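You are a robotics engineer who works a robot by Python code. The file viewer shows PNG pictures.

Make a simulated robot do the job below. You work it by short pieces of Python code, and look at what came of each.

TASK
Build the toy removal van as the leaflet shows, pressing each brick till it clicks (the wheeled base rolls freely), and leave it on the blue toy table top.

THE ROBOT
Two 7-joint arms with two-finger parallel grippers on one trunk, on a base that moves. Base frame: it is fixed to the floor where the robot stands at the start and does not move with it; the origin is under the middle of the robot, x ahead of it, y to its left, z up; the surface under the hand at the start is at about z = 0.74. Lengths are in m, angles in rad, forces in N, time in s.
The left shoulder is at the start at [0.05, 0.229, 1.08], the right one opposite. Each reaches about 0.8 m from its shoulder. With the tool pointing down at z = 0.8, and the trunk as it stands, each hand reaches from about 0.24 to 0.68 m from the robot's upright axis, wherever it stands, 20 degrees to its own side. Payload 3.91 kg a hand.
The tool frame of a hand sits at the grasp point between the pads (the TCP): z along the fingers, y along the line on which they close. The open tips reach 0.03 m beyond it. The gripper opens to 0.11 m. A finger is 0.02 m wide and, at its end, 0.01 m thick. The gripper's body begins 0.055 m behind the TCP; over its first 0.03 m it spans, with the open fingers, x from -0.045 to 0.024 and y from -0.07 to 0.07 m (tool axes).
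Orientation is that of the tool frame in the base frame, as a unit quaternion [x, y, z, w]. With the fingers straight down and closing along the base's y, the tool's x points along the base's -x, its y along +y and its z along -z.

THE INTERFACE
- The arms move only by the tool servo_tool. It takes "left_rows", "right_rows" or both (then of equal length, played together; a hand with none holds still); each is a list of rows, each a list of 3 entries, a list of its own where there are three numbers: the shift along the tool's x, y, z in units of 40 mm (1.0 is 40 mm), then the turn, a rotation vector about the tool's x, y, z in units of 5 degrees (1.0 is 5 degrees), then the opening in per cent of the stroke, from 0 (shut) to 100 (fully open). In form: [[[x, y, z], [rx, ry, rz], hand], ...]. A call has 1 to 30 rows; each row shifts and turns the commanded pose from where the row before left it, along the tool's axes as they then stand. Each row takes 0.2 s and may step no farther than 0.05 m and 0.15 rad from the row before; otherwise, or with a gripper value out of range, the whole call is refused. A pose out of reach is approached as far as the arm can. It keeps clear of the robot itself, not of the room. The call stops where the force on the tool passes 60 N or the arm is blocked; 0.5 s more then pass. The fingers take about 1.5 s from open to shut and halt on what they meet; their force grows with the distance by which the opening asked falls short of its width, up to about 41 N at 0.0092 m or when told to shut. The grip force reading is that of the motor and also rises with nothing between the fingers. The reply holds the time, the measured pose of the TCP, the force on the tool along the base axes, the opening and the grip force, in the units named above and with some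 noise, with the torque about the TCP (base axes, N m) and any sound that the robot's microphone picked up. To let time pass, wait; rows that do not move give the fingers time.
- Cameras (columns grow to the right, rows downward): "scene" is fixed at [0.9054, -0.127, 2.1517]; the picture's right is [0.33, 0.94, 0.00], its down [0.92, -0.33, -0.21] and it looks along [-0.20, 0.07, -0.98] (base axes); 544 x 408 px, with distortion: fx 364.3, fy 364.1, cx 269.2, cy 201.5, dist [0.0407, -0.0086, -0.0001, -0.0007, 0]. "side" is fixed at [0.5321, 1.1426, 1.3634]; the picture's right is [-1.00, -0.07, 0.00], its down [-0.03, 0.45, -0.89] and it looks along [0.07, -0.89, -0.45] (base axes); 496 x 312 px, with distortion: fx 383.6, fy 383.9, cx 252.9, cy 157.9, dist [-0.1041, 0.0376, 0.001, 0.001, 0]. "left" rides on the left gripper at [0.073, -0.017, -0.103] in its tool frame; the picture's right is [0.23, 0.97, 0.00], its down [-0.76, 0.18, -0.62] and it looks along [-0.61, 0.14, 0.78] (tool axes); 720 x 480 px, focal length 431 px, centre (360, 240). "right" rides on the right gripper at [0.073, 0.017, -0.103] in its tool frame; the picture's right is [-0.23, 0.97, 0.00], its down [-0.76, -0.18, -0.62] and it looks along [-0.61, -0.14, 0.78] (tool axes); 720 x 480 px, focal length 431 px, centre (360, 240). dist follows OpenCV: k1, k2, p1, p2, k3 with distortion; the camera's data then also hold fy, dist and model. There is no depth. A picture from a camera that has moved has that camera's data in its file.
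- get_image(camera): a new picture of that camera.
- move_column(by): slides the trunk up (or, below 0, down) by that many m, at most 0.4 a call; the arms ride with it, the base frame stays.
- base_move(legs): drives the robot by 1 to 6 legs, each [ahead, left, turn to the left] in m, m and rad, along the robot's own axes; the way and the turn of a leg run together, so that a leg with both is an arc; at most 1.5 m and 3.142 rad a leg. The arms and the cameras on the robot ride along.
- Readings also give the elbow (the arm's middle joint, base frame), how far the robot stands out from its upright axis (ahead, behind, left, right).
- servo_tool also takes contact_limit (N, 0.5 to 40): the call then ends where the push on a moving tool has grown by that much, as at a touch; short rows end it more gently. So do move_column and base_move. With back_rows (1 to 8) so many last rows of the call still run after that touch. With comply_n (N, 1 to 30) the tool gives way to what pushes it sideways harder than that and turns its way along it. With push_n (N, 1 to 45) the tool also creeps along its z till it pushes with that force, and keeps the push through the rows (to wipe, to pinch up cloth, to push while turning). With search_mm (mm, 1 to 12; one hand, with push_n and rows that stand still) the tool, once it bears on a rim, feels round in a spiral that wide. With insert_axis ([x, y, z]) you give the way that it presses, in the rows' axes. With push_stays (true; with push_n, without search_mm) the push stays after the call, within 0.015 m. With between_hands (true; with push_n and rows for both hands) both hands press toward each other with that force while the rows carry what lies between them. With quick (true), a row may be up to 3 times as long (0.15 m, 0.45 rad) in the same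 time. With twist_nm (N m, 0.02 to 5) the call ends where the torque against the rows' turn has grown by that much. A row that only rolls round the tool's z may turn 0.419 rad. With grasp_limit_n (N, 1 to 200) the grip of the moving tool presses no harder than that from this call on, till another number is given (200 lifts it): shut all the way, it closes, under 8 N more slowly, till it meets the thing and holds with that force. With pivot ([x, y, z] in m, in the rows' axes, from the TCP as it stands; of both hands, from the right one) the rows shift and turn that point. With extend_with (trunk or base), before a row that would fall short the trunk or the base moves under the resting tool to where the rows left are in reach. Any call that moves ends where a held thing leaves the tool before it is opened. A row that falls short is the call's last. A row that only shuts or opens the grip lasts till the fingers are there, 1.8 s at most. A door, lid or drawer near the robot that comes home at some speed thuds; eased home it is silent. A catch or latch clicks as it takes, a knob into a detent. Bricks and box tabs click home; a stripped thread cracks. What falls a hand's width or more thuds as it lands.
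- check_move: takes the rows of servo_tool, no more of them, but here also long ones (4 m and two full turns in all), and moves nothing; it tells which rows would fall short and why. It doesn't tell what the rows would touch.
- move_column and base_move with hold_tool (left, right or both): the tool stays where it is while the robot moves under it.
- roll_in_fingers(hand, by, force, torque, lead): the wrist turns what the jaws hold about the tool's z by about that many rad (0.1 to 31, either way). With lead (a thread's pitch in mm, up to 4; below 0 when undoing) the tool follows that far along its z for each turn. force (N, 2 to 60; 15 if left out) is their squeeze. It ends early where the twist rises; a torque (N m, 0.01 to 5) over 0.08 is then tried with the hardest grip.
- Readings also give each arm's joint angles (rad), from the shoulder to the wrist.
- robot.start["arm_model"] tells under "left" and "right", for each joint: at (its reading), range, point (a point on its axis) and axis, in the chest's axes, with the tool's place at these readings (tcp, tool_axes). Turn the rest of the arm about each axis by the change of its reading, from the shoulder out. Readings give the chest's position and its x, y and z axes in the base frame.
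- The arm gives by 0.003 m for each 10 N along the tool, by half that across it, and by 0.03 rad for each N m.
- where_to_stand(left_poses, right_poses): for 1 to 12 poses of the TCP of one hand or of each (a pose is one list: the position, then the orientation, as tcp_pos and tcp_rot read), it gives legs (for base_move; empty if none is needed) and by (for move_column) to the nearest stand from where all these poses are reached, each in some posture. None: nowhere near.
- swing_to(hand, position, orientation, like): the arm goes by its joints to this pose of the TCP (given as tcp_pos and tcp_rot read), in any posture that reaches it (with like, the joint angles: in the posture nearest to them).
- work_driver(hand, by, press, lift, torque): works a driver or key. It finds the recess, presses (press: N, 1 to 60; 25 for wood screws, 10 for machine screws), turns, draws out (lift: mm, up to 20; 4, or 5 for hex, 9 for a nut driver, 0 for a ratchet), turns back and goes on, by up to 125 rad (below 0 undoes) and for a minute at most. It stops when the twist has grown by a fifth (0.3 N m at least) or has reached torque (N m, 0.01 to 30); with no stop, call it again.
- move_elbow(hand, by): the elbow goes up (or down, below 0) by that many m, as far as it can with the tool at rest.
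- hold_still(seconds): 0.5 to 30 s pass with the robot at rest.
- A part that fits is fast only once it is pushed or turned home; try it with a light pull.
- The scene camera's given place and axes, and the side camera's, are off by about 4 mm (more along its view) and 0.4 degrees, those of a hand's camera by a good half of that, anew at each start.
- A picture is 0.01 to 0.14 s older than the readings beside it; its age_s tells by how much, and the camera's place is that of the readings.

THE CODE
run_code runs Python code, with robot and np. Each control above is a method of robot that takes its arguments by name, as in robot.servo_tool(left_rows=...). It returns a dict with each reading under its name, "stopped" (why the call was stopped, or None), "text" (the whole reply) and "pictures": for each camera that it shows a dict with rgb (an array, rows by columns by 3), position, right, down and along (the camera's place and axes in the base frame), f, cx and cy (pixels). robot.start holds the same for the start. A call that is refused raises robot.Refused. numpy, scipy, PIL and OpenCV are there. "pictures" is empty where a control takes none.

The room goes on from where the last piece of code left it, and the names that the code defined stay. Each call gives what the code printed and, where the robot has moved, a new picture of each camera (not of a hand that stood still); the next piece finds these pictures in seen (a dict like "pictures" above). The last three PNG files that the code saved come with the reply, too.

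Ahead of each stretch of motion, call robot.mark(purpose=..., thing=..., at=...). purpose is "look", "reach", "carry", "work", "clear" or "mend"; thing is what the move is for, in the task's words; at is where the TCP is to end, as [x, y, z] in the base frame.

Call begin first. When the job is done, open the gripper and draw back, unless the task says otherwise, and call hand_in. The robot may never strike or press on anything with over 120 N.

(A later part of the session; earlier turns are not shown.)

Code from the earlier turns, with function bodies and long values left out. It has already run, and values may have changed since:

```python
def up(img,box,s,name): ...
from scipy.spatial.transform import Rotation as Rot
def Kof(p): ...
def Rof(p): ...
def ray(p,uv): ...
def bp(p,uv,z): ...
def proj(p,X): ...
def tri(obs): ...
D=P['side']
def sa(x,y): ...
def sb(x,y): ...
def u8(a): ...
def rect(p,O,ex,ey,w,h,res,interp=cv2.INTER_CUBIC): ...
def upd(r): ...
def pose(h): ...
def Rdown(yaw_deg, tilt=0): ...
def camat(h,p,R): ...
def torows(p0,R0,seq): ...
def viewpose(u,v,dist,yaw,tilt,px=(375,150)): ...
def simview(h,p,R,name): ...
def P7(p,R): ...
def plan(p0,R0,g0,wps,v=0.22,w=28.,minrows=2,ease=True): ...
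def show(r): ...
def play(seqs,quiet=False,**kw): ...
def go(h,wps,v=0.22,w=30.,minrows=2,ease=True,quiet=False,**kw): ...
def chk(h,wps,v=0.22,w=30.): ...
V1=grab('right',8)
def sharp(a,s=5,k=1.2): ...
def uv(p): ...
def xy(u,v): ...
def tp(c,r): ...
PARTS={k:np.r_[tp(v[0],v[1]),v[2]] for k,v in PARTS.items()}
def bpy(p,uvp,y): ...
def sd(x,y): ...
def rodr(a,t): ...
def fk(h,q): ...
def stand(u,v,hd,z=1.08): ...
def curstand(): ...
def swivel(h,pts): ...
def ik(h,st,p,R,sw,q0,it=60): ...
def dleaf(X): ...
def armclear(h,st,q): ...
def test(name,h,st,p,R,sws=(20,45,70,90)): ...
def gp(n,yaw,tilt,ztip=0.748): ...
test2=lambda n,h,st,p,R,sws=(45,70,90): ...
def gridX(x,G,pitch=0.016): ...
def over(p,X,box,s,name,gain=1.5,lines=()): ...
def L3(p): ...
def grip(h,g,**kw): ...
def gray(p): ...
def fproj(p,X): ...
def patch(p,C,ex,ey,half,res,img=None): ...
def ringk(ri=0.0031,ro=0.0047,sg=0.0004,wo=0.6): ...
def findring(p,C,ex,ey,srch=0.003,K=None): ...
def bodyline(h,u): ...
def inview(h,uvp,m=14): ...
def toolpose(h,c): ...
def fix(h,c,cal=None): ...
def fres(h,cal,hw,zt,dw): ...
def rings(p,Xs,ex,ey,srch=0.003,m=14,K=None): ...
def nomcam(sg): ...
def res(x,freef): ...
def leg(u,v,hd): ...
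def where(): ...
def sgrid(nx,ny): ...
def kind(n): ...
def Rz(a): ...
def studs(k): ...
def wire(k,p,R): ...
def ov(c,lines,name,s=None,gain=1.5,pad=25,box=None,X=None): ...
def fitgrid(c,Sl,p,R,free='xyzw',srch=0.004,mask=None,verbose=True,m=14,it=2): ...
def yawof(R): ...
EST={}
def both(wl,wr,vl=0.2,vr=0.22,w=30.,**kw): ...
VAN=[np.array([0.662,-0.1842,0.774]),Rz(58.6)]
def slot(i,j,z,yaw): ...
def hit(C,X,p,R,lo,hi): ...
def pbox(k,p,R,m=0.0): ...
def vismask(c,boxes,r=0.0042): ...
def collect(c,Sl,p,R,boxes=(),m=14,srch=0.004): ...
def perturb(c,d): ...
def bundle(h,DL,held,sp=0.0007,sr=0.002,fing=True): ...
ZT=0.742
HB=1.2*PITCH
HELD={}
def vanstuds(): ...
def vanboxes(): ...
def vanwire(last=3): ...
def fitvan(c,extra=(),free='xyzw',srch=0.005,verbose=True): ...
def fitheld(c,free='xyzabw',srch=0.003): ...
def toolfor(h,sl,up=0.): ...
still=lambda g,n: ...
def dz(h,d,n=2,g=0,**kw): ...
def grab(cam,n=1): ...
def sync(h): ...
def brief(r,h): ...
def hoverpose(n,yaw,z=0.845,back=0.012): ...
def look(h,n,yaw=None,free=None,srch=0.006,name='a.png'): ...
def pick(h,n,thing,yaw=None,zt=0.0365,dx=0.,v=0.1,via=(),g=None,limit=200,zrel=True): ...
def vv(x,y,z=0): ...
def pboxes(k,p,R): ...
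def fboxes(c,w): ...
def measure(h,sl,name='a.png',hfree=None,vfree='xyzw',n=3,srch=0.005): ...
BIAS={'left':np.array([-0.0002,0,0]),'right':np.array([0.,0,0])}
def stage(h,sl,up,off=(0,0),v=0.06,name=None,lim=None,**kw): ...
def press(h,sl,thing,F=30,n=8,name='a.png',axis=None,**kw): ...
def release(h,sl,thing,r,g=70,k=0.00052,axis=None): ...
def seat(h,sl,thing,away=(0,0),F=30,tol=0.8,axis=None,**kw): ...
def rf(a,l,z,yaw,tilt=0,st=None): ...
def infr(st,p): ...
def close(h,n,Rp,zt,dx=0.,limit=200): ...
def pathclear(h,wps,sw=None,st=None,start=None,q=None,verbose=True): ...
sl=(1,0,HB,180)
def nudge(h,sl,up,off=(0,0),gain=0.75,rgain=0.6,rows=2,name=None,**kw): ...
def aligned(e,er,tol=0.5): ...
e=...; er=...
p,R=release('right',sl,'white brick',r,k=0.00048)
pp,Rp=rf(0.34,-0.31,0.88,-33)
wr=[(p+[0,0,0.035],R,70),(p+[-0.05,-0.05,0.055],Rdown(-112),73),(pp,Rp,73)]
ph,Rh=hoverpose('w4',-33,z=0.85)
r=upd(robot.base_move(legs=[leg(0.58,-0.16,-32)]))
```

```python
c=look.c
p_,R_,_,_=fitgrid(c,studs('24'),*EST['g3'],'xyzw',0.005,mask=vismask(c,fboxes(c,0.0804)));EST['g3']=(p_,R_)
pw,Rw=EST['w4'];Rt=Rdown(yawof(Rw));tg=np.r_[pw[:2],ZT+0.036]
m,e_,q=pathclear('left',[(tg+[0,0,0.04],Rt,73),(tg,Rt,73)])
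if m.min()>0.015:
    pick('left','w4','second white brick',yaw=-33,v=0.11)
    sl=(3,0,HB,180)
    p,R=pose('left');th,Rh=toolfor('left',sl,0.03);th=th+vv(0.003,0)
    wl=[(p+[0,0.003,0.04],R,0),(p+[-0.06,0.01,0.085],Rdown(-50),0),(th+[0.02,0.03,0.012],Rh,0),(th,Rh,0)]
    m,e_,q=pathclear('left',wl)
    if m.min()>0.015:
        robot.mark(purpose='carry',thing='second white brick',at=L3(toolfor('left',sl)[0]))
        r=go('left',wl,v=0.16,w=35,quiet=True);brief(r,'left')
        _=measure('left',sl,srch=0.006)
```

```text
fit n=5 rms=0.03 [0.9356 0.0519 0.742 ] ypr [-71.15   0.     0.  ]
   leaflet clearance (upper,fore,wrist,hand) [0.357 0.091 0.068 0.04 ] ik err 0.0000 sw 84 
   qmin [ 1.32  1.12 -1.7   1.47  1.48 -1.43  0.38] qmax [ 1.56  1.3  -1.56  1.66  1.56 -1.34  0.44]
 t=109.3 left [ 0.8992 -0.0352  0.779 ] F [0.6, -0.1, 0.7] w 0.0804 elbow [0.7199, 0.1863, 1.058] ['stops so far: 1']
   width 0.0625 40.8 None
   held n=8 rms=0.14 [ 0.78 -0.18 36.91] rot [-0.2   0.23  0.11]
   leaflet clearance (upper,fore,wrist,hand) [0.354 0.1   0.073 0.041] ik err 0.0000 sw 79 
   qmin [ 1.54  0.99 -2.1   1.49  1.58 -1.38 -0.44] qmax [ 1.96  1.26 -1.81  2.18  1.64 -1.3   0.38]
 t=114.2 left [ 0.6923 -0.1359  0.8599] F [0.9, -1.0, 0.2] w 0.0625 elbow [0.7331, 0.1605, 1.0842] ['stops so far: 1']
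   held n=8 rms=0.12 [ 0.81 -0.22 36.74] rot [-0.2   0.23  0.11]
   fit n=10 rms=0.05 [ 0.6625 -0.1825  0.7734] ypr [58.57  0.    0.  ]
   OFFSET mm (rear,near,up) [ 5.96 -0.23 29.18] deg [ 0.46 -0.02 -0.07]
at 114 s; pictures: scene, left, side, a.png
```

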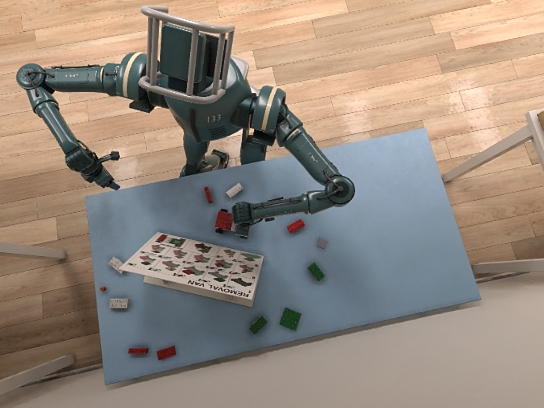

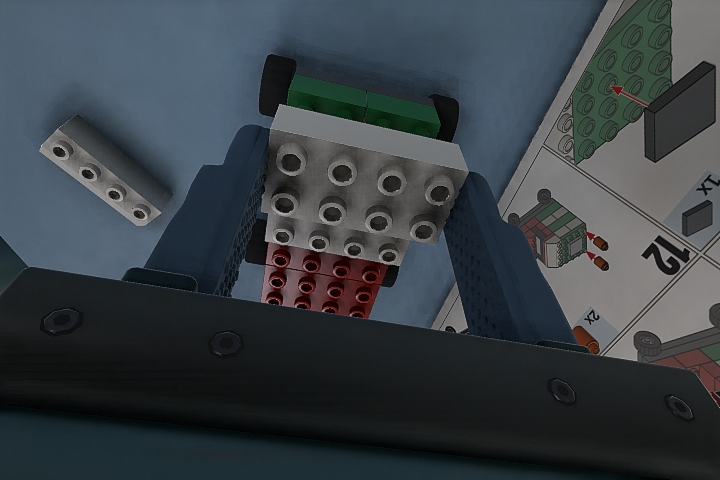

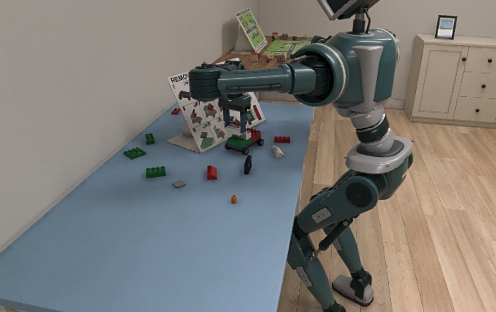

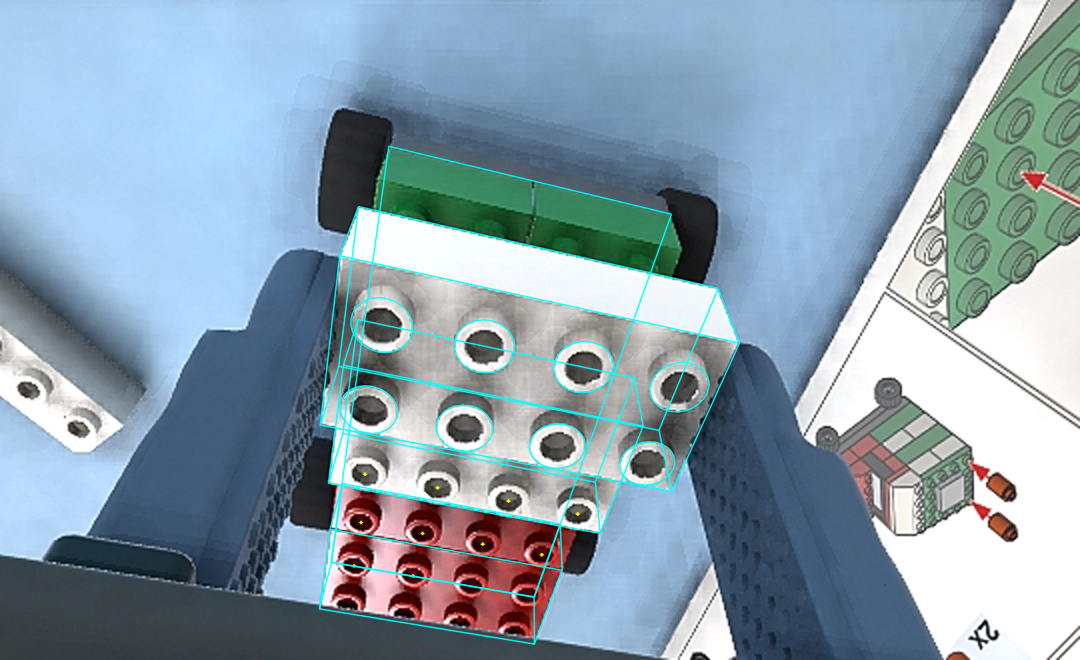

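```python
def seat(h,sl,thing,away=(0,0),F=30,tol=0.5,axis=None,first=True,gap=0.0016,**kw):
    a=np.array(away,float)
    if first:
        e,er,r=nudge(h,sl,0.007,a*gap,gain=0.9,rgain=0.9,rows=4,**kw)
        if r['stopped'] or abs(r[h+'_wrist_force'][2])>4: print('!! contact');return e,er,r
    e,er,r=nudge(h,sl,0.0047,a*0.0001,gain=0.8,**kw)
    for t in range(2):
        if aligned(e,er,tol) or e[2]<3.2: break
        e,er,r=nudge(h,sl,0.0045,a*0.0001,gain=0.7,**kw)
    if aligned(e,er,tol) or e[2]<3.2: return press(h,sl,thing,F,axis=axis,**kw)
    print('!! not aligned');return e,er,r
e,er,r=seat('left',sl,'second white brick',(1,0))
```

```text
t=115.5 left [ 0.69   -0.1391  0.8363] F [-0.7, 0.4, -0.2] w 0.0625 elbow [0.7323, 0.1527, 1.0744] ['stops so far: 1']
   held n=8 rms=0.12 [ 0.81 -0.23 36.74] rot [-0.2   0.23  0.09]
   fit n=8 rms=0.05 [ 0.6615 -0.1818  0.7739] ypr [58.53  0.    0.  ]
   OFFSET mm (rear,near,up) [ 2.3 -0.6  6.4] deg [ 0.09 -0.06 -0.09]
 t=116.1 left [ 0.6889 -0.1405  0.8363] F [1.0, -0.1, -0.5] w 0.0625 elbow [0.7349, 0.1554, 1.073] ['stops so far: 1']
   held n=8 rms=0.13 [ 0.81 -0.23 36.74] rot [-0.2   0.23  0.09]
   fit n=8 rms=0.06 [ 0.6617 -0.1822  0.7739] ypr [58.6  0.   0. ]
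   OFFSET mm (rear,near,up) [ 1.03 -0.05  5.61] deg [-0.1  -0.23  0.01]
 t=116.7 left [ 0.6882 -0.1412  0.8336] F [-0.3, -0.5, -0.6] w 0.0625 elbow [0.735, 0.1536, 1.0739] ['stops so far: 1']
   held n=8 rms=0.12 [ 0.8  -0.23 36.75] rot [-0.2   0.23  0.09]
   fit n=8 rms=0.07 [ 0.6624 -0.1815  0.774 ] ypr [58.45  0.    0.  ]
   OFFSET mm (rear,near,up) [-0.09 -0.25  4.46] deg [-0.02 -0.17 -0.08]
 t=118.6 left [ 0.6881 -0.1441  0.8303] F [-3.4, 2.7, 28.4] w 0.0625 elbow [0.735, 0.1508, 1.0728] ['heard: click', 'stops so far: 1']
   torque [0.18, 0.24, -0.02]
   held n=8 rms=0.11 [ 0.79 -0.23 36.75] rot [-0.2   0.23  0.05]
   fit n=8 rms=0.07 [ 0.6613 -0.1825  0.7743] ypr [58.58  0.    0.  ]
   OFFSET mm (rear,near,up) [-0.04 -0.07 -0.19] deg [ 0.13  0.08 -0.06]
at 119 s; pictures: scene, left, side, a.png
```

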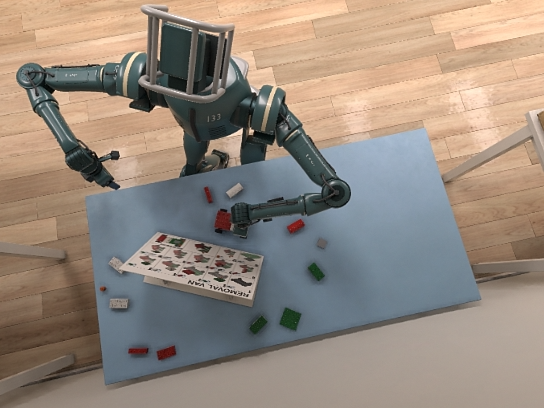

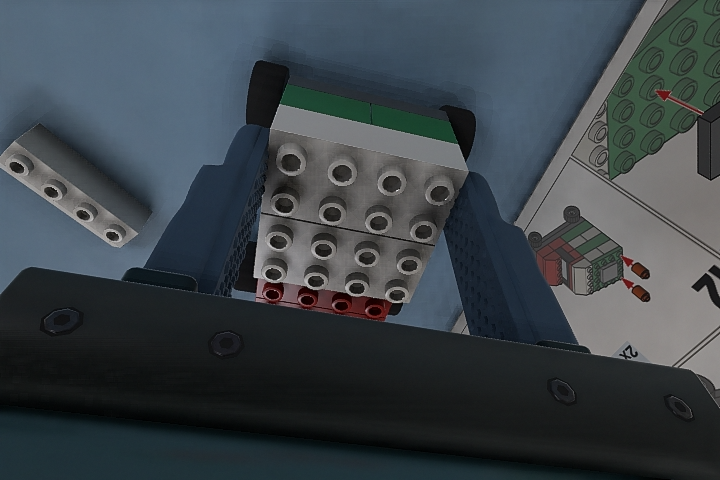

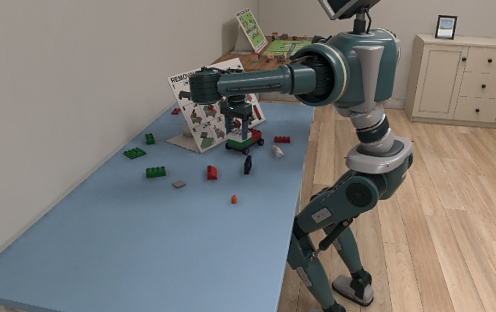

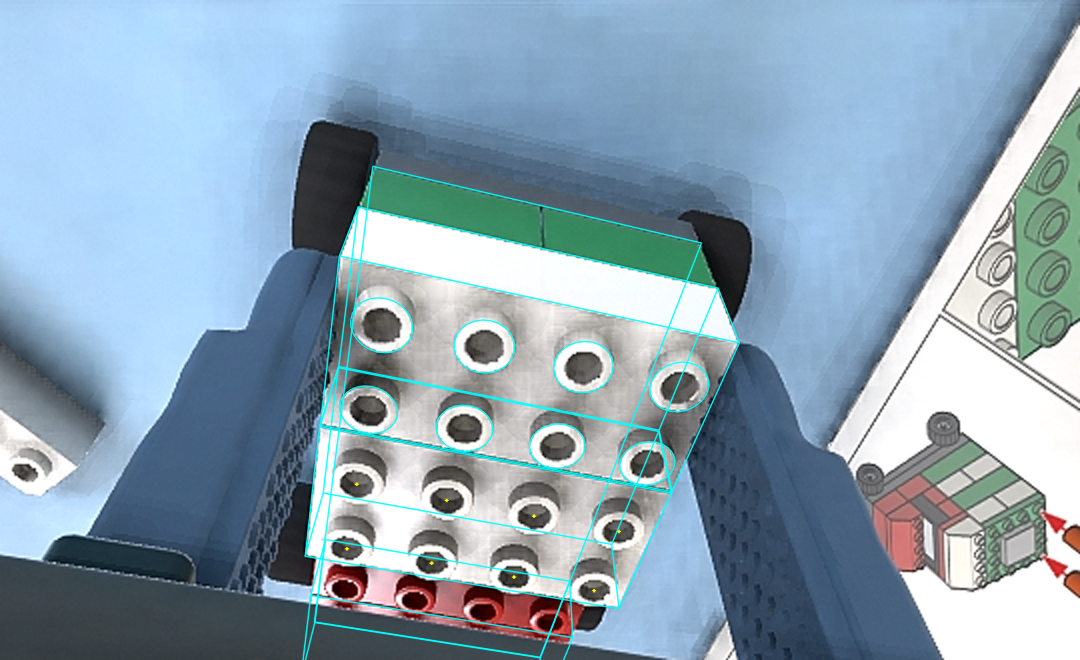

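```python
c=fix('right',V1)
p_,R_,_,_=fitgrid(c,studs('p44'),np.array([1.063,-0.098,ZT]),Rz(-42),'xyw',0.007,m=5);EST['gplate']=(p_,R_);ov(c,wire('p44',p_,R_),'a.png',gain=2)
PARTS['g4'][:2]=[1.043,-0.219]
def tiltgrasp(c,yaw,tilt,low=0.0065,ahead=0.0):
    """lowest finger corner `low` above the table; middle of the tip edge `ahead` of c"""
    R=Rdown(yaw,tilt);tip=np.r_[c[:2],ZT+low+0.01*np.sin(np.radians(abs(tilt)))]+Rz(yaw).apply([ahead,0,0])
    return tip-R.apply([0,0,0.0305]),R
cs=curstand()
for dzt in(0,-0.06,-0.1):
    st=(cs[0]+[0,0,dzt],cs[1])
    for yaw,tl in((-65,30),(-65,35),(-65,40),(-58,35)):
        pg,Rg=tiltgrasp([1.042,-0.215],yaw,tl)
        q,e,s=ik('left',st,pg,Rg,85,[1.3,0.8,-1.5,0.8,1.8,-0.8,-0.5],100)
        print(dzt,yaw,tl,'err %.4f'%e,q.round(2),armclear('left',st,q).round(3))
    for tl in(15,20,25):
        pg,Rg=tiltgrasp(EST['gplate'][0],-42,tl,0.001)
        q,e,s=ik('left',st,pg,Rg,85,[1.3,0.8,-1.5,0.8,1.8,-0.8,-0.5],100)
        print('   plate',tl,'err %.4f'%e,q.round(2),armclear('left',st,q).round(3))
```

```text
fit n=16 rms=0.16 [ 1.0643 -0.0965  0.742 ] ypr [-40.84   0.     0.  ]
0 -65 30 err 0.0000 [ 1.33  0.57 -1.59  0.55  1.93 -0.9  -0.71] [0.21  0.044 0.054 0.058]
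0 -65 35 err 0.0000 [ 1.31  0.65 -1.57  0.66  1.97 -0.8  -0.72] [0.225 0.053 0.06  0.058]
0 -65 40 err 0.0000 [ 1.27  0.7  -1.56  0.74  2.04 -0.71 -0.77] [0.237 0.062 0.065 0.059]
0 -58 35 err 0.0000 [ 1.3   0.69 -1.58  0.78  1.82 -0.73 -0.46] [0.235 0.042 0.046 0.053]
   plate 15 err 0.0000 [ 1.35  0.59 -1.57  0.37  1.72 -1.11 -0.39] [0.214 0.098 0.113 0.1  ]
   plate 20 err 0.0000 [ 1.33  0.73 -1.56  0.62  1.68 -1.   -0.27] [0.247 0.108 0.115 0.098]
   plate 25 err 0.0000 [ 1.3   0.82 -1.54  0.78  1.65 -0.89 -0.21] [0.269 0.113 0.117 0.098]
-0.06 -65 30 err 0.0000 [ 1.45  0.65 -1.62  0.69  1.9  -0.97 -0.6 ] [0.208 0.045 0.054 0.058]
-0.06 -65 35 err 0.0000 [ 1.43  0.72 -1.61  0.79  1.93 -0.87 -0.6 ] [0.224 0.055 0.06  0.058]
-0.06 -65 40 err 0.0000 [ 1.4   0.77 -1.6   0.87  1.98 -0.77 -0.64] [0.236 0.063 0.065 0.059]
-0.06 -58 35 err 0.0000 [ 1.43  0.75 -1.62  0.89  1.79 -0.81 -0.36] [0.232 0.042 0.046 0.053]
   plate 15 err 0.0000 [ 1.47  0.68 -1.62  0.55  1.7  -1.19 -0.28] [0.219 0.102 0.113 0.1  ]
   plate 20 err 0.0000 [ 1.46  0.79 -1.61  0.74  1.68 -1.09 -0.2 ] [0.246 0.11  0.115 0.098]
   plate 25 err 0.0000 [ 1.44  0.88 -1.6   0.88  1.66 -0.98 -0.15] [0.268 0.113 0.117 0.098]
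-0.1 -65 30 err 0.0000 [ 1.53  0.67 -1.65  0.74  1.9  -1.02 -0.55] [0.203 0.046 0.054 0.058]
-0.1 -65 35 err 0.0000 [ 1.52  0.74 -1.65  0.84  1.93 -0.92 -0.56] [0.219 0.056 0.06  0.058]
-0.1 -65 40 err 0.0000 [ 1.49  0.8  -1.64  0.92  1.97 -0.82 -0.58] [0.233 0.063 0.065 0.059]
-0.1 -58 35 err 0.0000 [ 1.52  0.77 -1.65  0.93  1.79 -0.87 -0.32] [0.227 0.042 0.046 0.053]
   plate 15 err 0.0000 [ 1.55  0.71 -1.65  0.59  1.71 -1.26 -0.26] [0.214 0.103 0.113 0.1  ]
   plate 20 err 0.0000 [ 1.55  0.81 -1.66  0.78  1.7  -1.15 -0.18] [0.241 0.11  0.115 0.098]
   plate 25 err 0.0000 [ 1.54  0.9  -1.65  0.91  1.68 -1.05 -0.13] [0.263 0.113 0.117 0.098]
at 119 s; pictures: a.png
```

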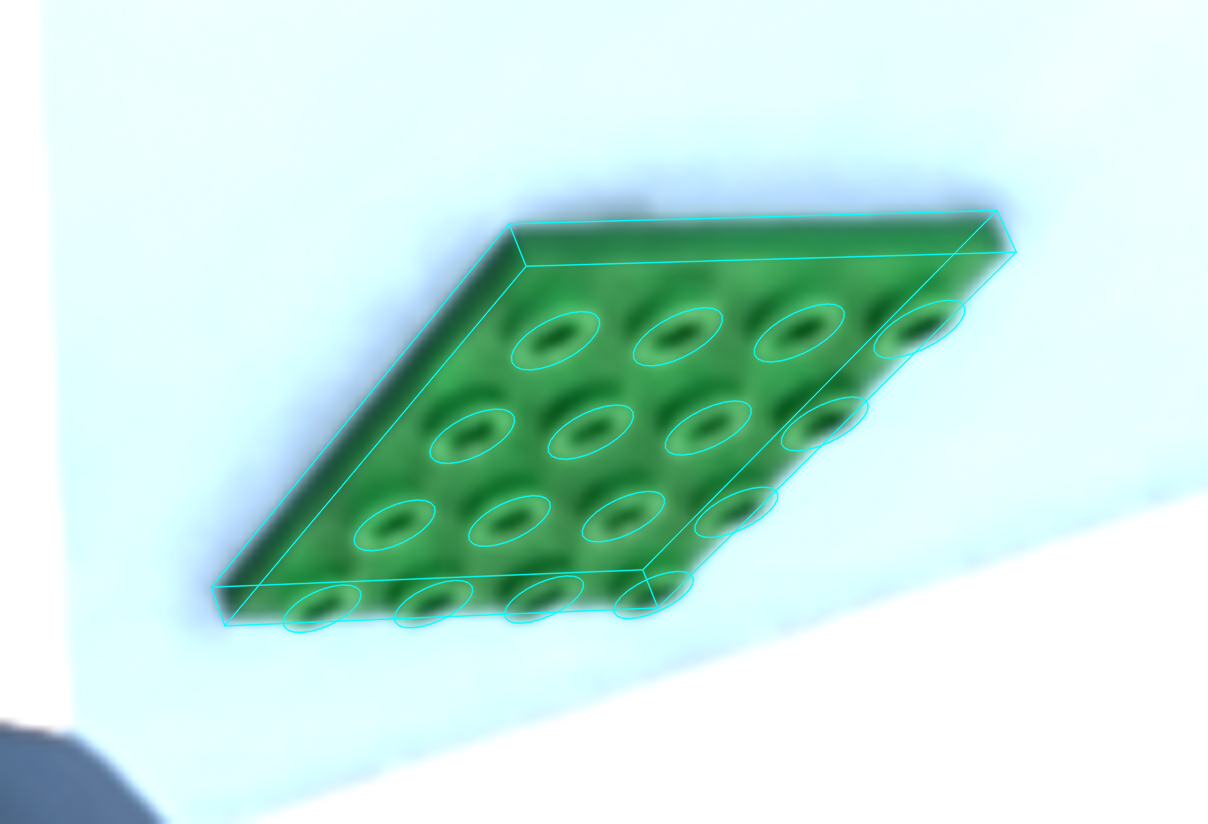

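```python
print('rib',bp(D,sb(440,580),0.745),'plate corner',bp(D,sb(340,605),0.745))
p,R=release('left',sl,'second white brick',r,k=0.00045)
pg,Rg=tiltgrasp([1.042,-0.215],-65,30)
ph=pg+Rz(-65).apply([-0.035,0,0.04])
wl=[(p+[0,0,0.035],R,70),(p+[0.05,0.06,0.05],Rdown(-105,5),60),(np.array([0.92,-0.02,0.86]),Rdown(-68,24),50),(ph,Rg,50)]
m,e_,q=pathclear('left',wl);print(chk('left',wl))
if m.min()>0.03:
    robot.mark(purpose='reach',thing='far green brick',at=L3(pg))
    r=go('left',wl,v=0.18,w=35,quiet=True);brief(r,'left');print(r['left_joint angles'],armclear('left',curstand(),np.array(r['left_joint angles'])))
    EST['g4']=(np.array([1.042,-0.215,ZT]),Rz(25))
    look('left','g4',free='xyw')
```

```text
rib [ 0.9207 -0.2573  0.745 ] plate corner [ 0.9775 -0.212   0.745 ]
 t=119.7 left [ 0.6889 -0.1427  0.8303] F [0.0, 0.4, -0.5] w 0.0625 elbow [0.7314, 0.1495, 1.0741] ['stops so far: 1']
 t=120.3 left [ 0.6887 -0.1427  0.8306] F [-0.4, 0.4, 0.1] w 0.0771 elbow [0.7314, 0.1495, 1.0741] ['stops so far: 1']
   leaflet clearance (upper,fore,wrist,hand) [0.268 0.065 0.058 0.025] ik err 0.0000 sw 85 
   qmin [ 1.4   0.79 -1.84  0.89  1.49 -1.44 -0.54] qmax [ 1.76  1.39 -1.6   2.18  1.83 -0.91 -0.33]
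every row is in reach
at 120 s; pictures: scene, left, side
```

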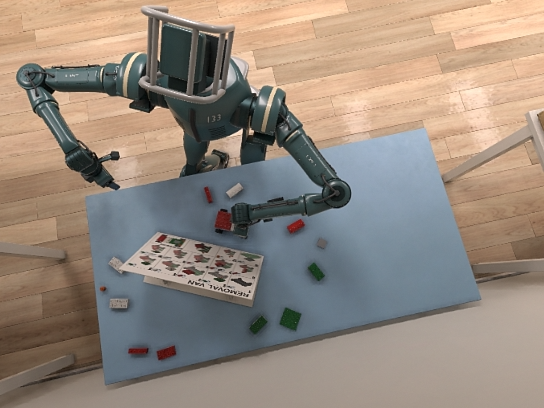

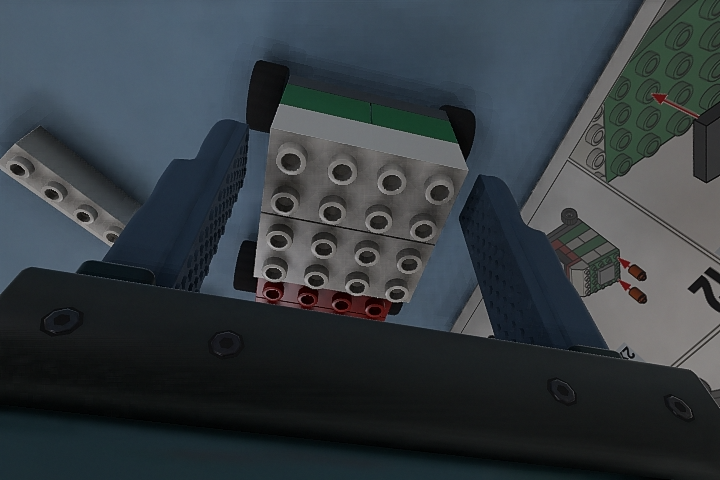

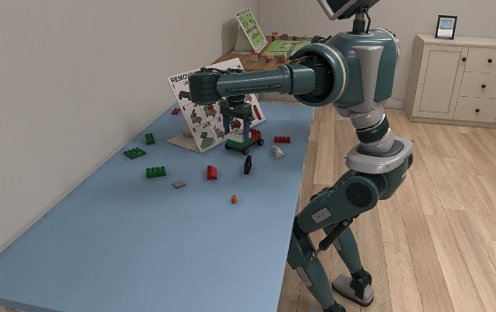

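```python
def armclear(h,st,q):
    t,M,pts,_=fk(h,q);W=lambda x:st[1].apply(x)+st[0]
    s=np.linspace(0,1,12)[:,None]
    ua=dleaf(W(pts[1]+s*(pts[3]-pts[1]))).min()-0.06
    fa=dleaf(W(pts[3]+s*(pts[5]-pts[3]))).min()-0.05
    wr=dleaf(W(pts[5]+s*(t-M[:,2]*0.07-pts[5]))).min()-0.045
    sg=1 if h=='right' else -1
    B=np.array([[x,y,z] for x in(-0.06,-0.02,0.024) for y in np.linspace(-0.07,0.07,7) for z in(-0.055,-0.085,-0.115)]+[[0,y,z] for y in(-0.06,0.06) for z in(-0.02,0.03)]+[[0.095,sg*0.017+y,-0.1] for y in(-0.025,0.025)])
    gb=dleaf(W(t+B@M.T)).min()
    return np.array([ua,fa,wr,gb])
wl=[(p+[0,0,0.035],R,70),(p+[0.05,0.07,0.05],Rdown(-105,5),60),(np.array([0.93,0.0,0.86]),Rdown(-70,22),50),(np.array([1.015,-0.10,0.835]),Rdown(-65,30),50),(ph,Rg,50)]
m,e_,q=pathclear('left',wl);print(chk('left',wl))
if m.min()>0.03:
    robot.mark(purpose='reach',thing='far green brick',at=L3(pg))
    r=go('left',wl,v=0.18,w=35,quiet=True);brief(r,'left');print(r['left_joint angles'],armclear('left',curstand(),np.array(r['left_joint angles'])))
    EST['g4']=(np.array([1.042,-0.215,ZT]),Rz(25))
    look('left','g4',free='xyw')
```

```text
leaflet clearance (upper,fore,wrist,hand) [0.268 0.065 0.058 0.031] ik err 0.0000 sw 85 
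   qmin [ 1.4   0.79 -1.87  0.89  1.49 -1.44 -0.56] qmax [ 1.79  1.4  -1.58  2.18  1.84 -0.91 -0.33]
every row is in reach
 t=123.9 left [ 1.023  -0.1669  0.8195] F [-0.1, 0.6, -0.7] w 0.0548 elbow [0.7434, 0.0943, 1.0419] ['stops so far: 1']
[1.403, 0.796, -1.604, 0.892, 1.84, -0.909, -0.539] [0.2686 0.069  0.0624 0.0361]
   fit n=8 rms=0.10 [ 1.0434 -0.2108  0.742 ] ypr [24.7  0.   0. ]
at 124 s; pictures: scene, left, side, a.png
```

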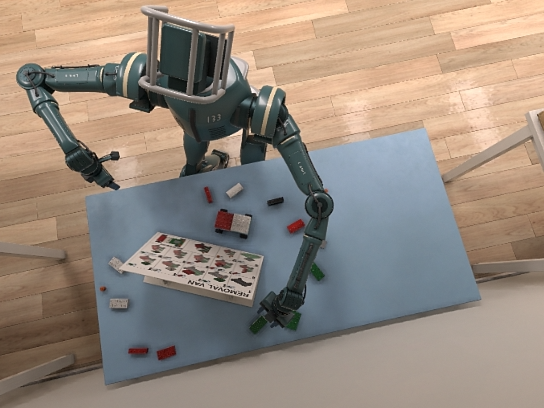

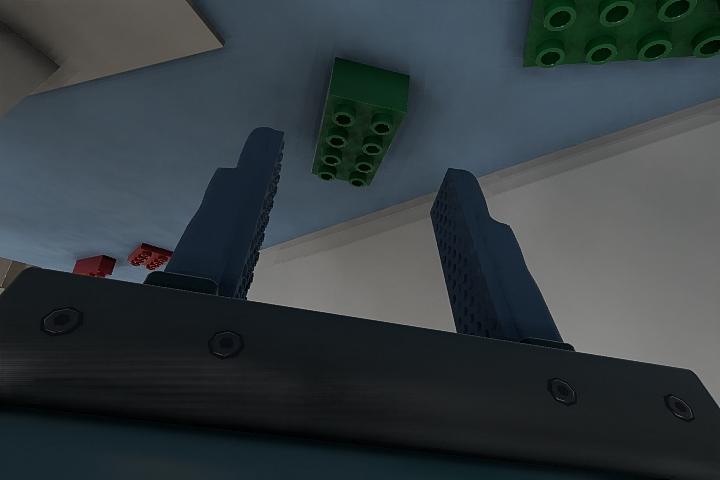

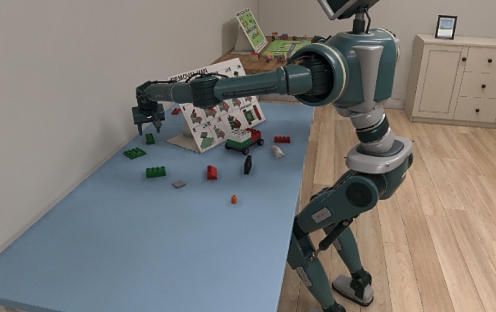

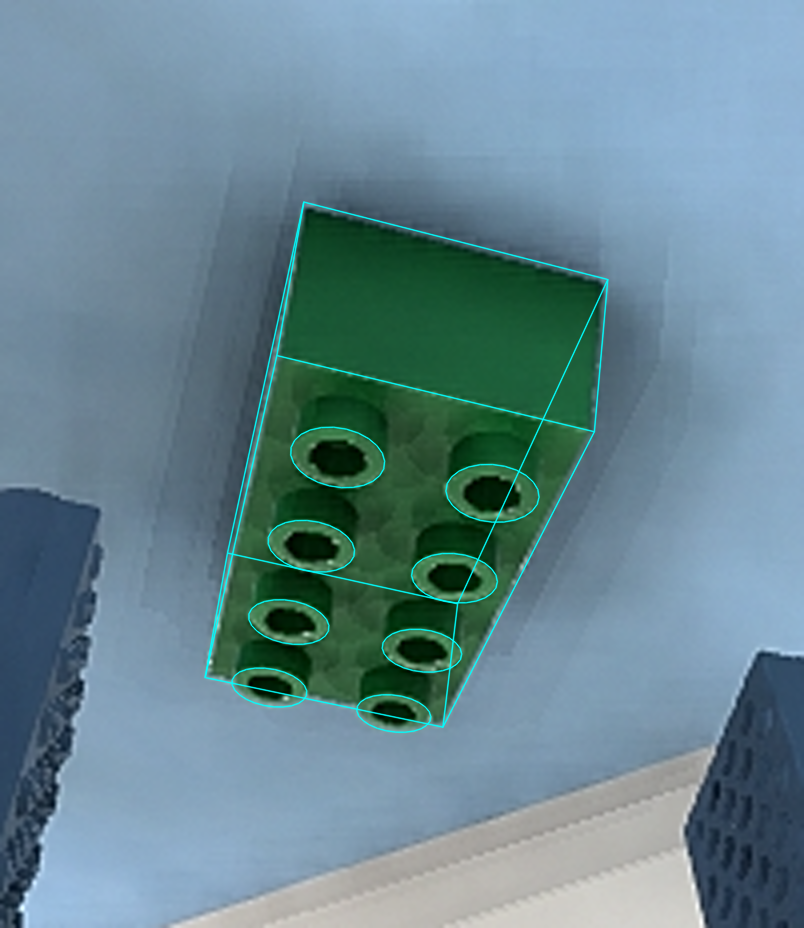

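```python
c=look.c
p_,R_,_,_=fitgrid(c,studs('24'),*EST['g4'],'xyzw');EST['g4']=(p_,R_)
pgp,Rgp,_,_=fitgrid(c,studs('p44'),*EST['gplate'],'xyzw',0.007,m=8)
yw=yawof(R_)-90
pg,Rg=tiltgrasp(p_,yw,30,low=0.007+(p_[2]-ZT)*0.7,ahead=0.004)
wl=[(pg+Rz(yw).apply([-0.008,0,0.014]),Rg,46),(pg,Rg,44)]
m,e_,q=pathclear('left',wl);print(chk('left',wl))
robot.mark(purpose='reach',thing='far green brick',at=L3(pg))
r=go('left',wl,v=0.07,quiet=True);brief(r,'left')
c=close('left','g4',R_,0)
k,hp,hR=HELD['left'];pt,Rt=c['tool'];print(pt+Rt.apply(hp), 'low corner over foot',(pt+Rt.apply([0.01,0,0.0305]))[2]-(pt+Rt.apply(hp))[2])
ov(c,wire('24',pt+Rt.apply(hp),Rt*hR),'a.png',gain=2,pad=60,s=4)
```

```text
fit n=8 rms=0.04 [ 1.0439 -0.2115  0.7414] ypr [24.69  0.    0.  ]
   fit n=7 rms=0.04 [ 1.0646 -0.0948  0.7414] ypr [-40.94   0.     0.  ]
   leaflet clearance (upper,fore,wrist,hand) [0.207 0.046 0.058 0.04 ] ik err 0.0000 sw 85 
   qmin [ 1.34  0.56 -1.6   0.52  1.86 -0.91 -0.73] qmax [ 1.39  0.74 -1.59  0.82  1.95 -0.91 -0.57]
every row is in reach
 t=125.7 left [ 1.0382 -0.2014  0.7803] F [-0.6, 0.6, -0.3] w 0.0483 elbow [0.7423, 0.0197, 1.0152] ['stops so far: 1']
   width 0.0301 40.7 None
   held n=8 rms=0.08 [10.14 -0.19 38.77] rot [-23.66  23.43 -87.58]
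[ 1.0409 -0.2123  0.7407] low corner over foot 0.007231995908663413
at 127 s; pictures: scene, left, side, a.png
```

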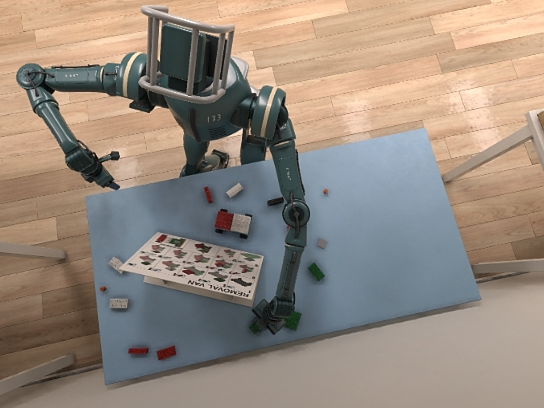

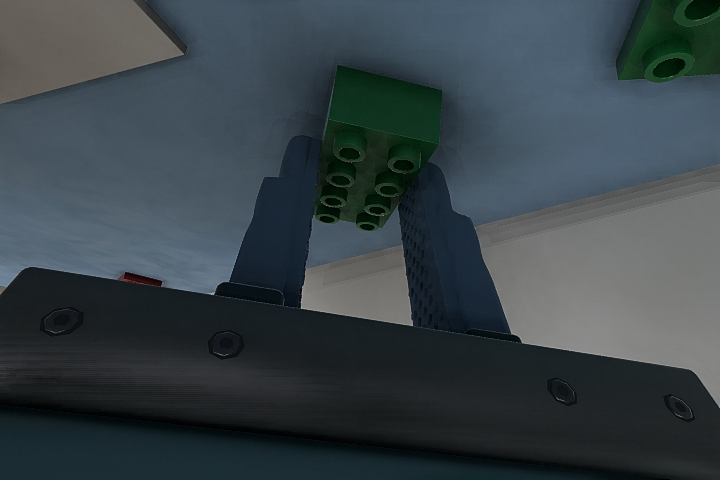

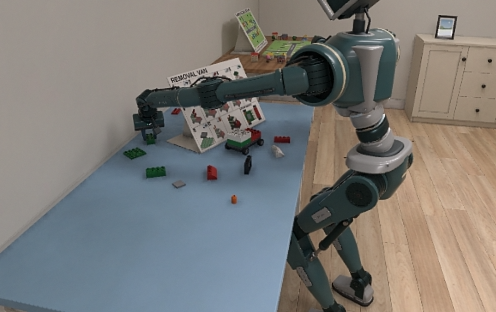

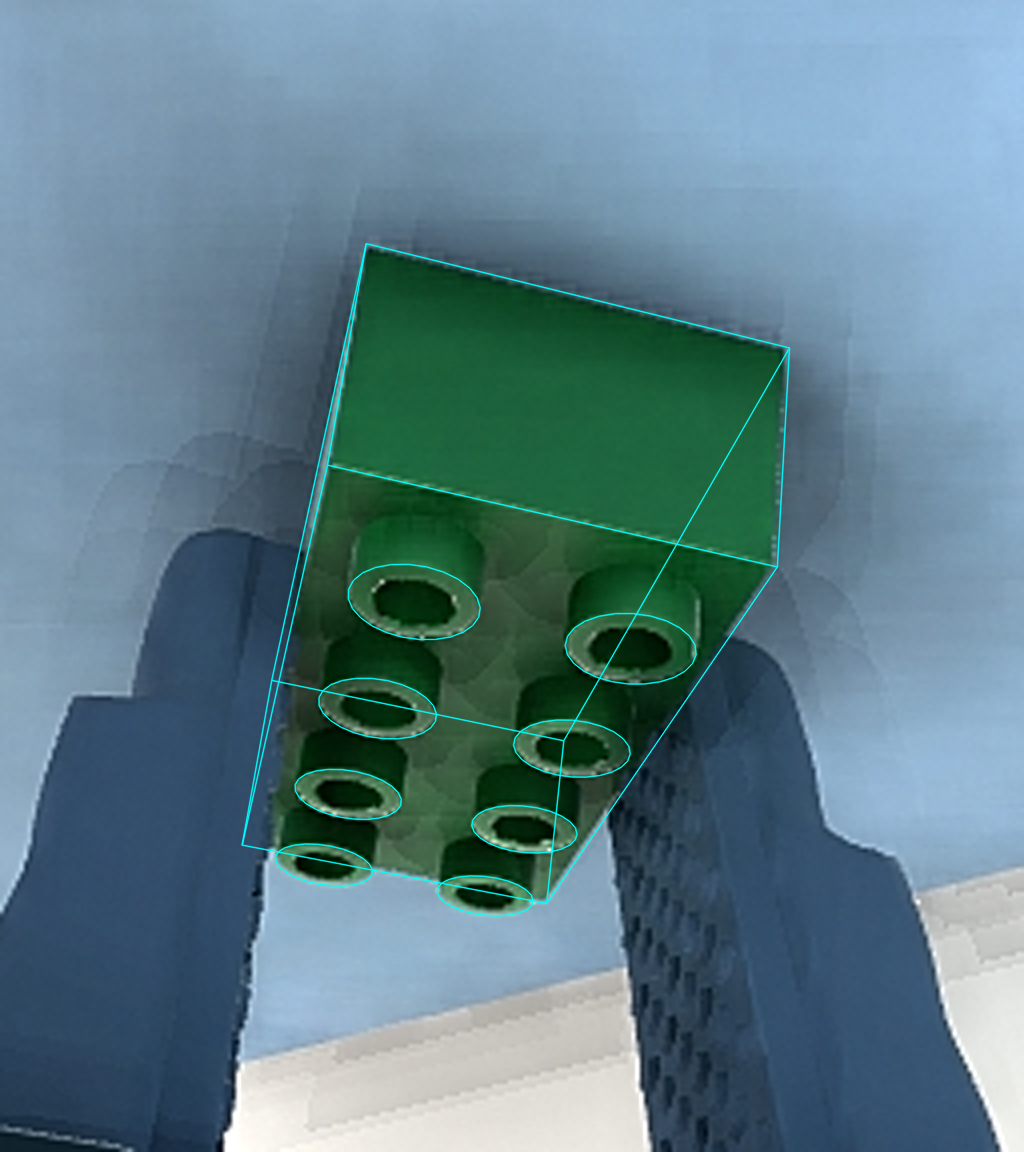

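```python
sl=(2,-1,2*HB,-90)
p,R=pose('left');th,Rh=toolfor('left',sl,0.02);print(th,Rh.apply([0,0,1]),yawof(Rh*Rdown(0)))
wl=[(p+[-0.003,0.012,0.022],R,0),(np.array([1.02,-0.10,0.835]),R,0),(np.array([0.93,0.0,0.865]),Rdown(-72,30),0),(np.array([0.76,-0.06,0.885]),Rdown(-110,30),0),(th+[0.012,0.018,0.008],Rh,0),(th,Rh,0)]
m,e_,q=pathclear('left',wl);print(chk('left',wl))
if m.min()>0.028:
    robot.mark(purpose='carry',thing='far green brick',at=L3(toolfor('left',sl)[0]))
    r=go('left',wl,v=0.15,w=35,quiet=True);brief(r,'left')
    _=measure('left',sl,srch=0.006,hfree='xyzabw')
```

```text
[ 0.6974 -0.1547  0.8712] [-0.2625 -0.4265 -0.8656] -121.18920856452654
   leaflet clearance (upper,fore,wrist,hand) [0.225 0.053 0.058 0.044] ik err 0.0000 sw 88 
   qmin [ 0.91  0.64 -1.58  0.66  1.8  -1.14 -0.89] qmax [ 1.46  1.53 -1.    2.11  1.91 -0.93 -0.59]
every row is in reach
 t=130.9 left [ 0.6974 -0.1551  0.8721] F [0.1, 0.0, 0.4] w 0.0301 elbow [0.7, 0.2224, 1.0716] ['stops so far: 1']
   held n=8 rms=0.05 [10.09 -0.3  38.82] rot [-23.54  23.57 -87.65]
   fit n=11 rms=0.11 [ 0.6629 -0.1812  0.7743] ypr [58.55  0.    0.  ]
   OFFSET mm (rear,near,up) [-3.62  1.72 20.64] deg [-0.13 -0.07  0.23]
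at 131 s; pictures: scene, left, side, a.png
```

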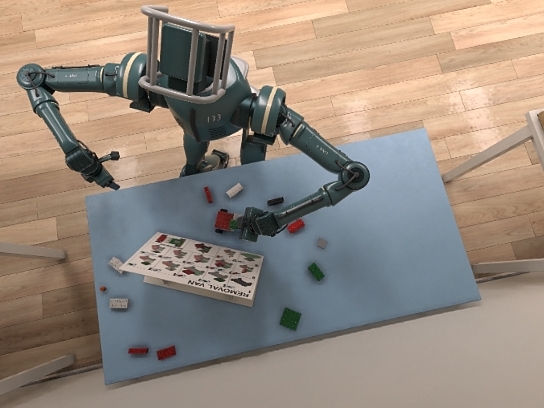

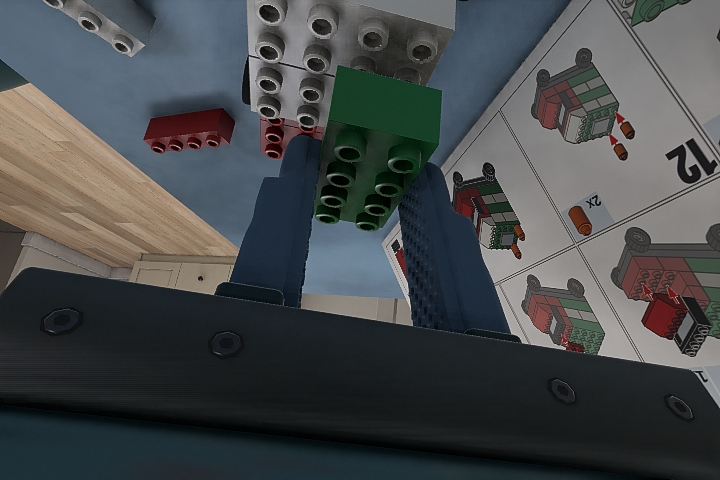

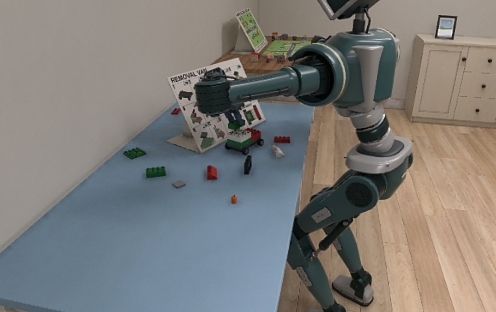

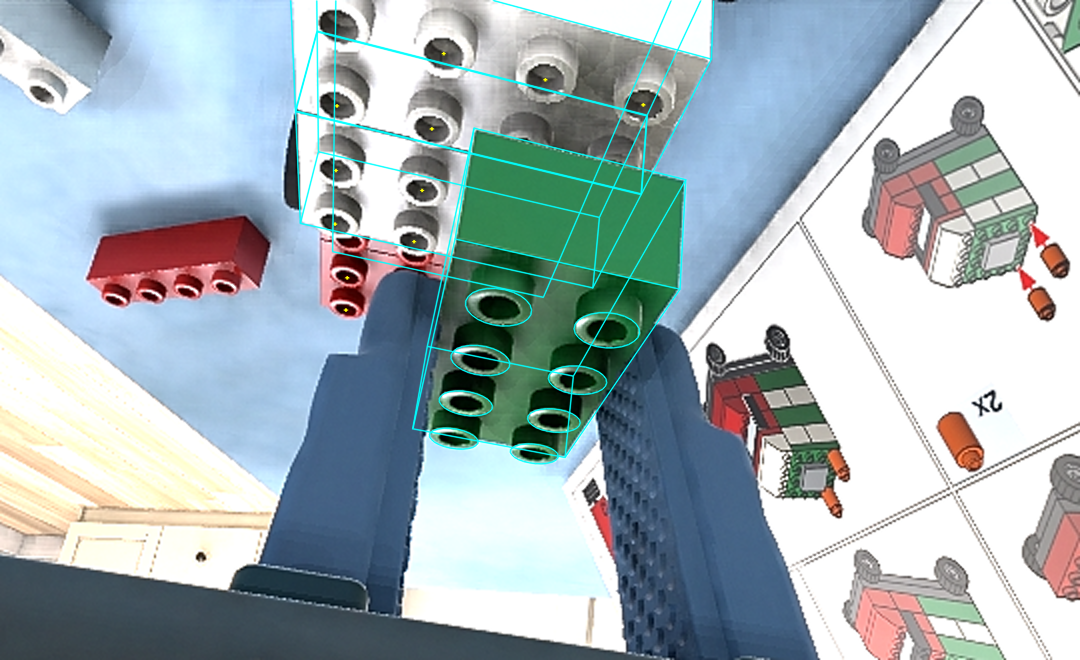

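```python
e,er,r=nudge('left',sl,0.0068,gain=0.9,rgain=0.9,rows=4,hfree='xyzabw')
e,er,r=nudge('left',sl,0.0047,gain=0.8,hfree='xyzabw')
c=measure.c;k,hp,hR=HELD['left'];pt,Rt=c['tool']
ov(c,wire('24',pt+Rt.apply(hp),Rt*hR)[:6]+vanwire(2),'a.png',box=(230,0,480,180),s=5,gain=1.4)
```

```text
t=132.0 left [ 0.6999 -0.1538  0.8588] F [0.5, 0.8, -0.4] w 0.0301 elbow [0.7008, 0.2205, 1.0665] ['stops so far: 1']
   held n=8 rms=0.05 [10.05 -0.3  38.89] rot [-23.52  23.56 -87.65]
   fit n=7 rms=0.09 [ 0.6631 -0.1824  0.7737] ypr [58.56  0.    0.  ]
   OFFSET mm (rear,near,up) [ 0.17 -0.28  7.94] deg [-0.05  0.03  0.21]
 t=132.7 left [ 0.7015 -0.1542  0.8542] F [0.0, -0.9, 0.5] w 0.0301 elbow [0.7014, 0.22, 1.0647] ['stops so far: 1']
   held n=8 rms=0.05 [10.06 -0.3  38.88] rot [-23.51  23.57 -87.65]
   fit n=6 rms=0.09 [ 0.6625 -0.1812  0.7748] ypr [58.42  0.    0.  ]
   OFFSET mm (rear,near,up) [ 0.93 -1.04  4.35] deg [ 0.08 -0.   -0.22]
at 133 s; pictures: scene, left, side, a.png
```

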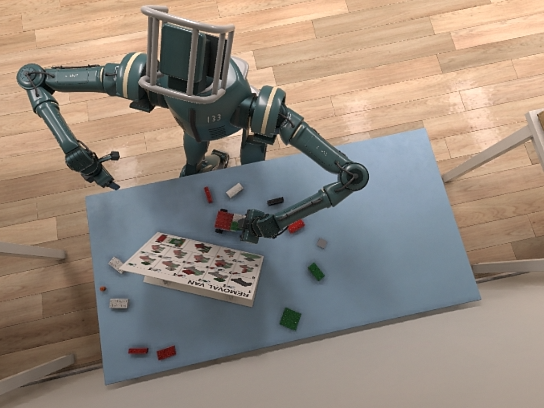

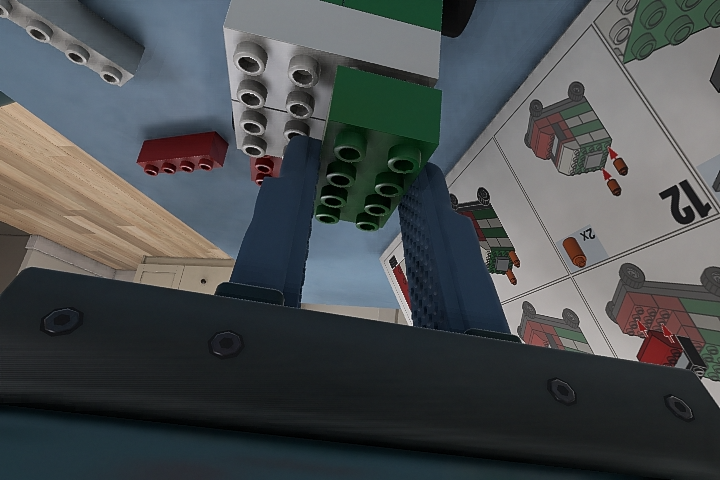

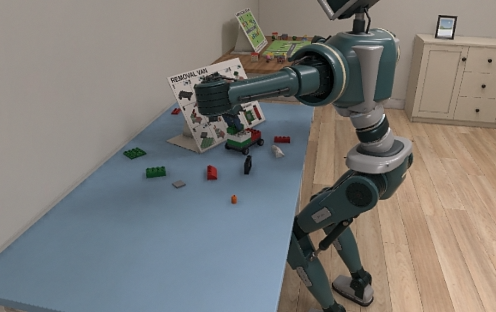

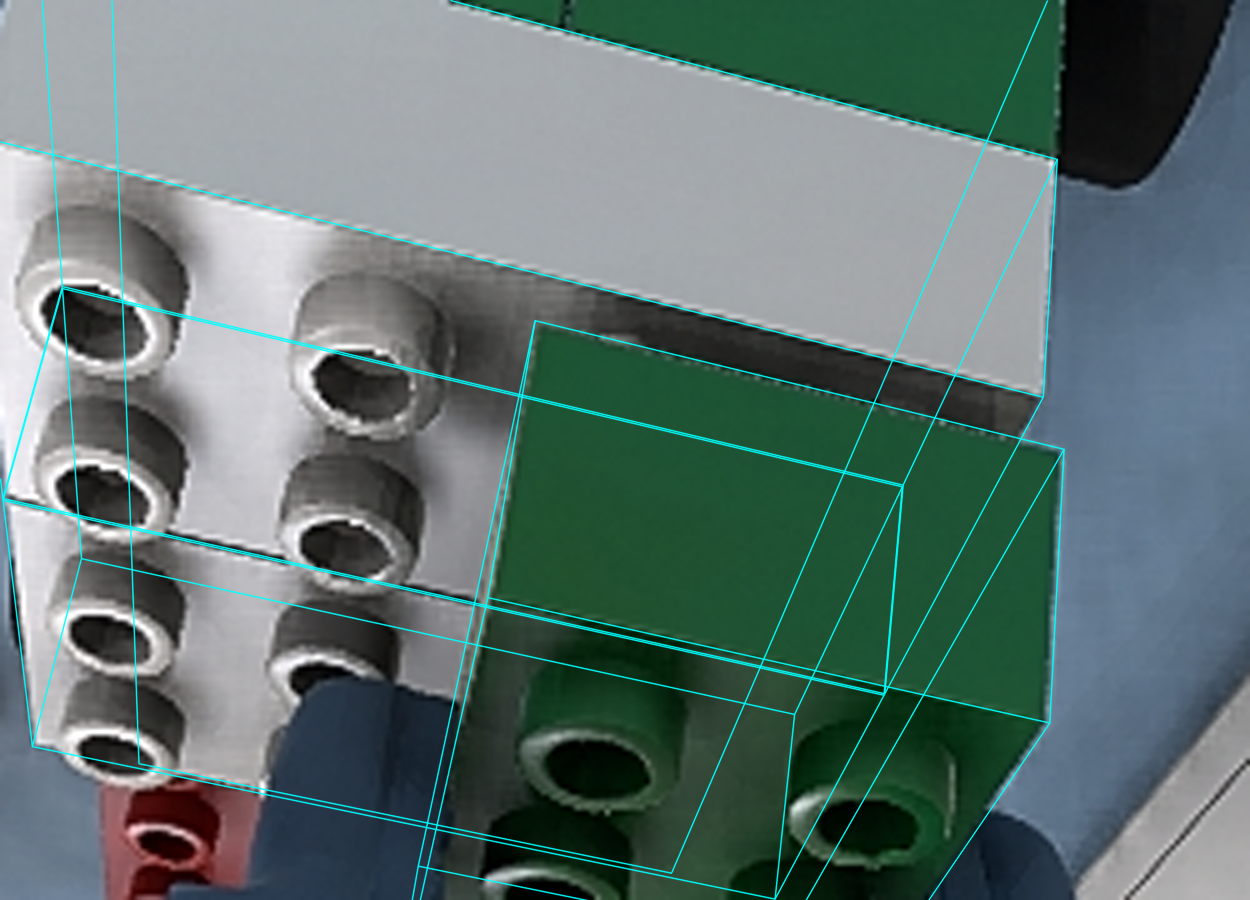

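```python
for t in range(2):
    e,er,r=nudge('left',sl,0.0046,gain=0.75,hfree='xyzabw')
    if aligned(e,er): break
ax=pose('left')[1].inv().apply([0,0,-1])
if aligned(e,er):
    try: e,er,r=press('left',sl,'far green brick',axis=ax,hfree='xyzabw')
    except robot.Refused as ex: print('refused',ex)
```

```text
t=133.3 left [ 0.6998 -0.1544  0.8546] F [0.2, 0.8, -0.7] w 0.0301 elbow [0.7014, 0.22, 1.0647] ['stops so far: 1']
   held n=8 rms=0.04 [10.09 -0.3  38.83] rot [-23.53  23.57 -87.65]
   fit n=6 rms=0.06 [ 0.6636 -0.1825  0.7735] ypr [58.53  0.    0.  ]
   OFFSET mm (rear,near,up) [-0.21 -0.32  4.64] deg [-0.14 -0.06 -0.2 ]
 t=135.1 left [ 0.6999 -0.1556  0.8521] F [-3.0, 1.1, 30.0] w 0.0301 elbow [0.6986, 0.2203, 1.0629] ['stops so far: 1']
   torque [0.03, 0.31, 0.01]
   held n=8 rms=0.04 [10.02 -0.32 38.92] rot [-23.5   23.59 -87.65]
   fit n=5 rms=0.08 [ 0.6624 -0.1838  0.773 ] ypr [58.45  0.    0.  ]
   OFFSET mm (rear,near,up) [-0.04 -0.02  0.58] deg [-0.36  0.82 -0.19]
at 135 s; pictures: scene, left, side, a.png
```

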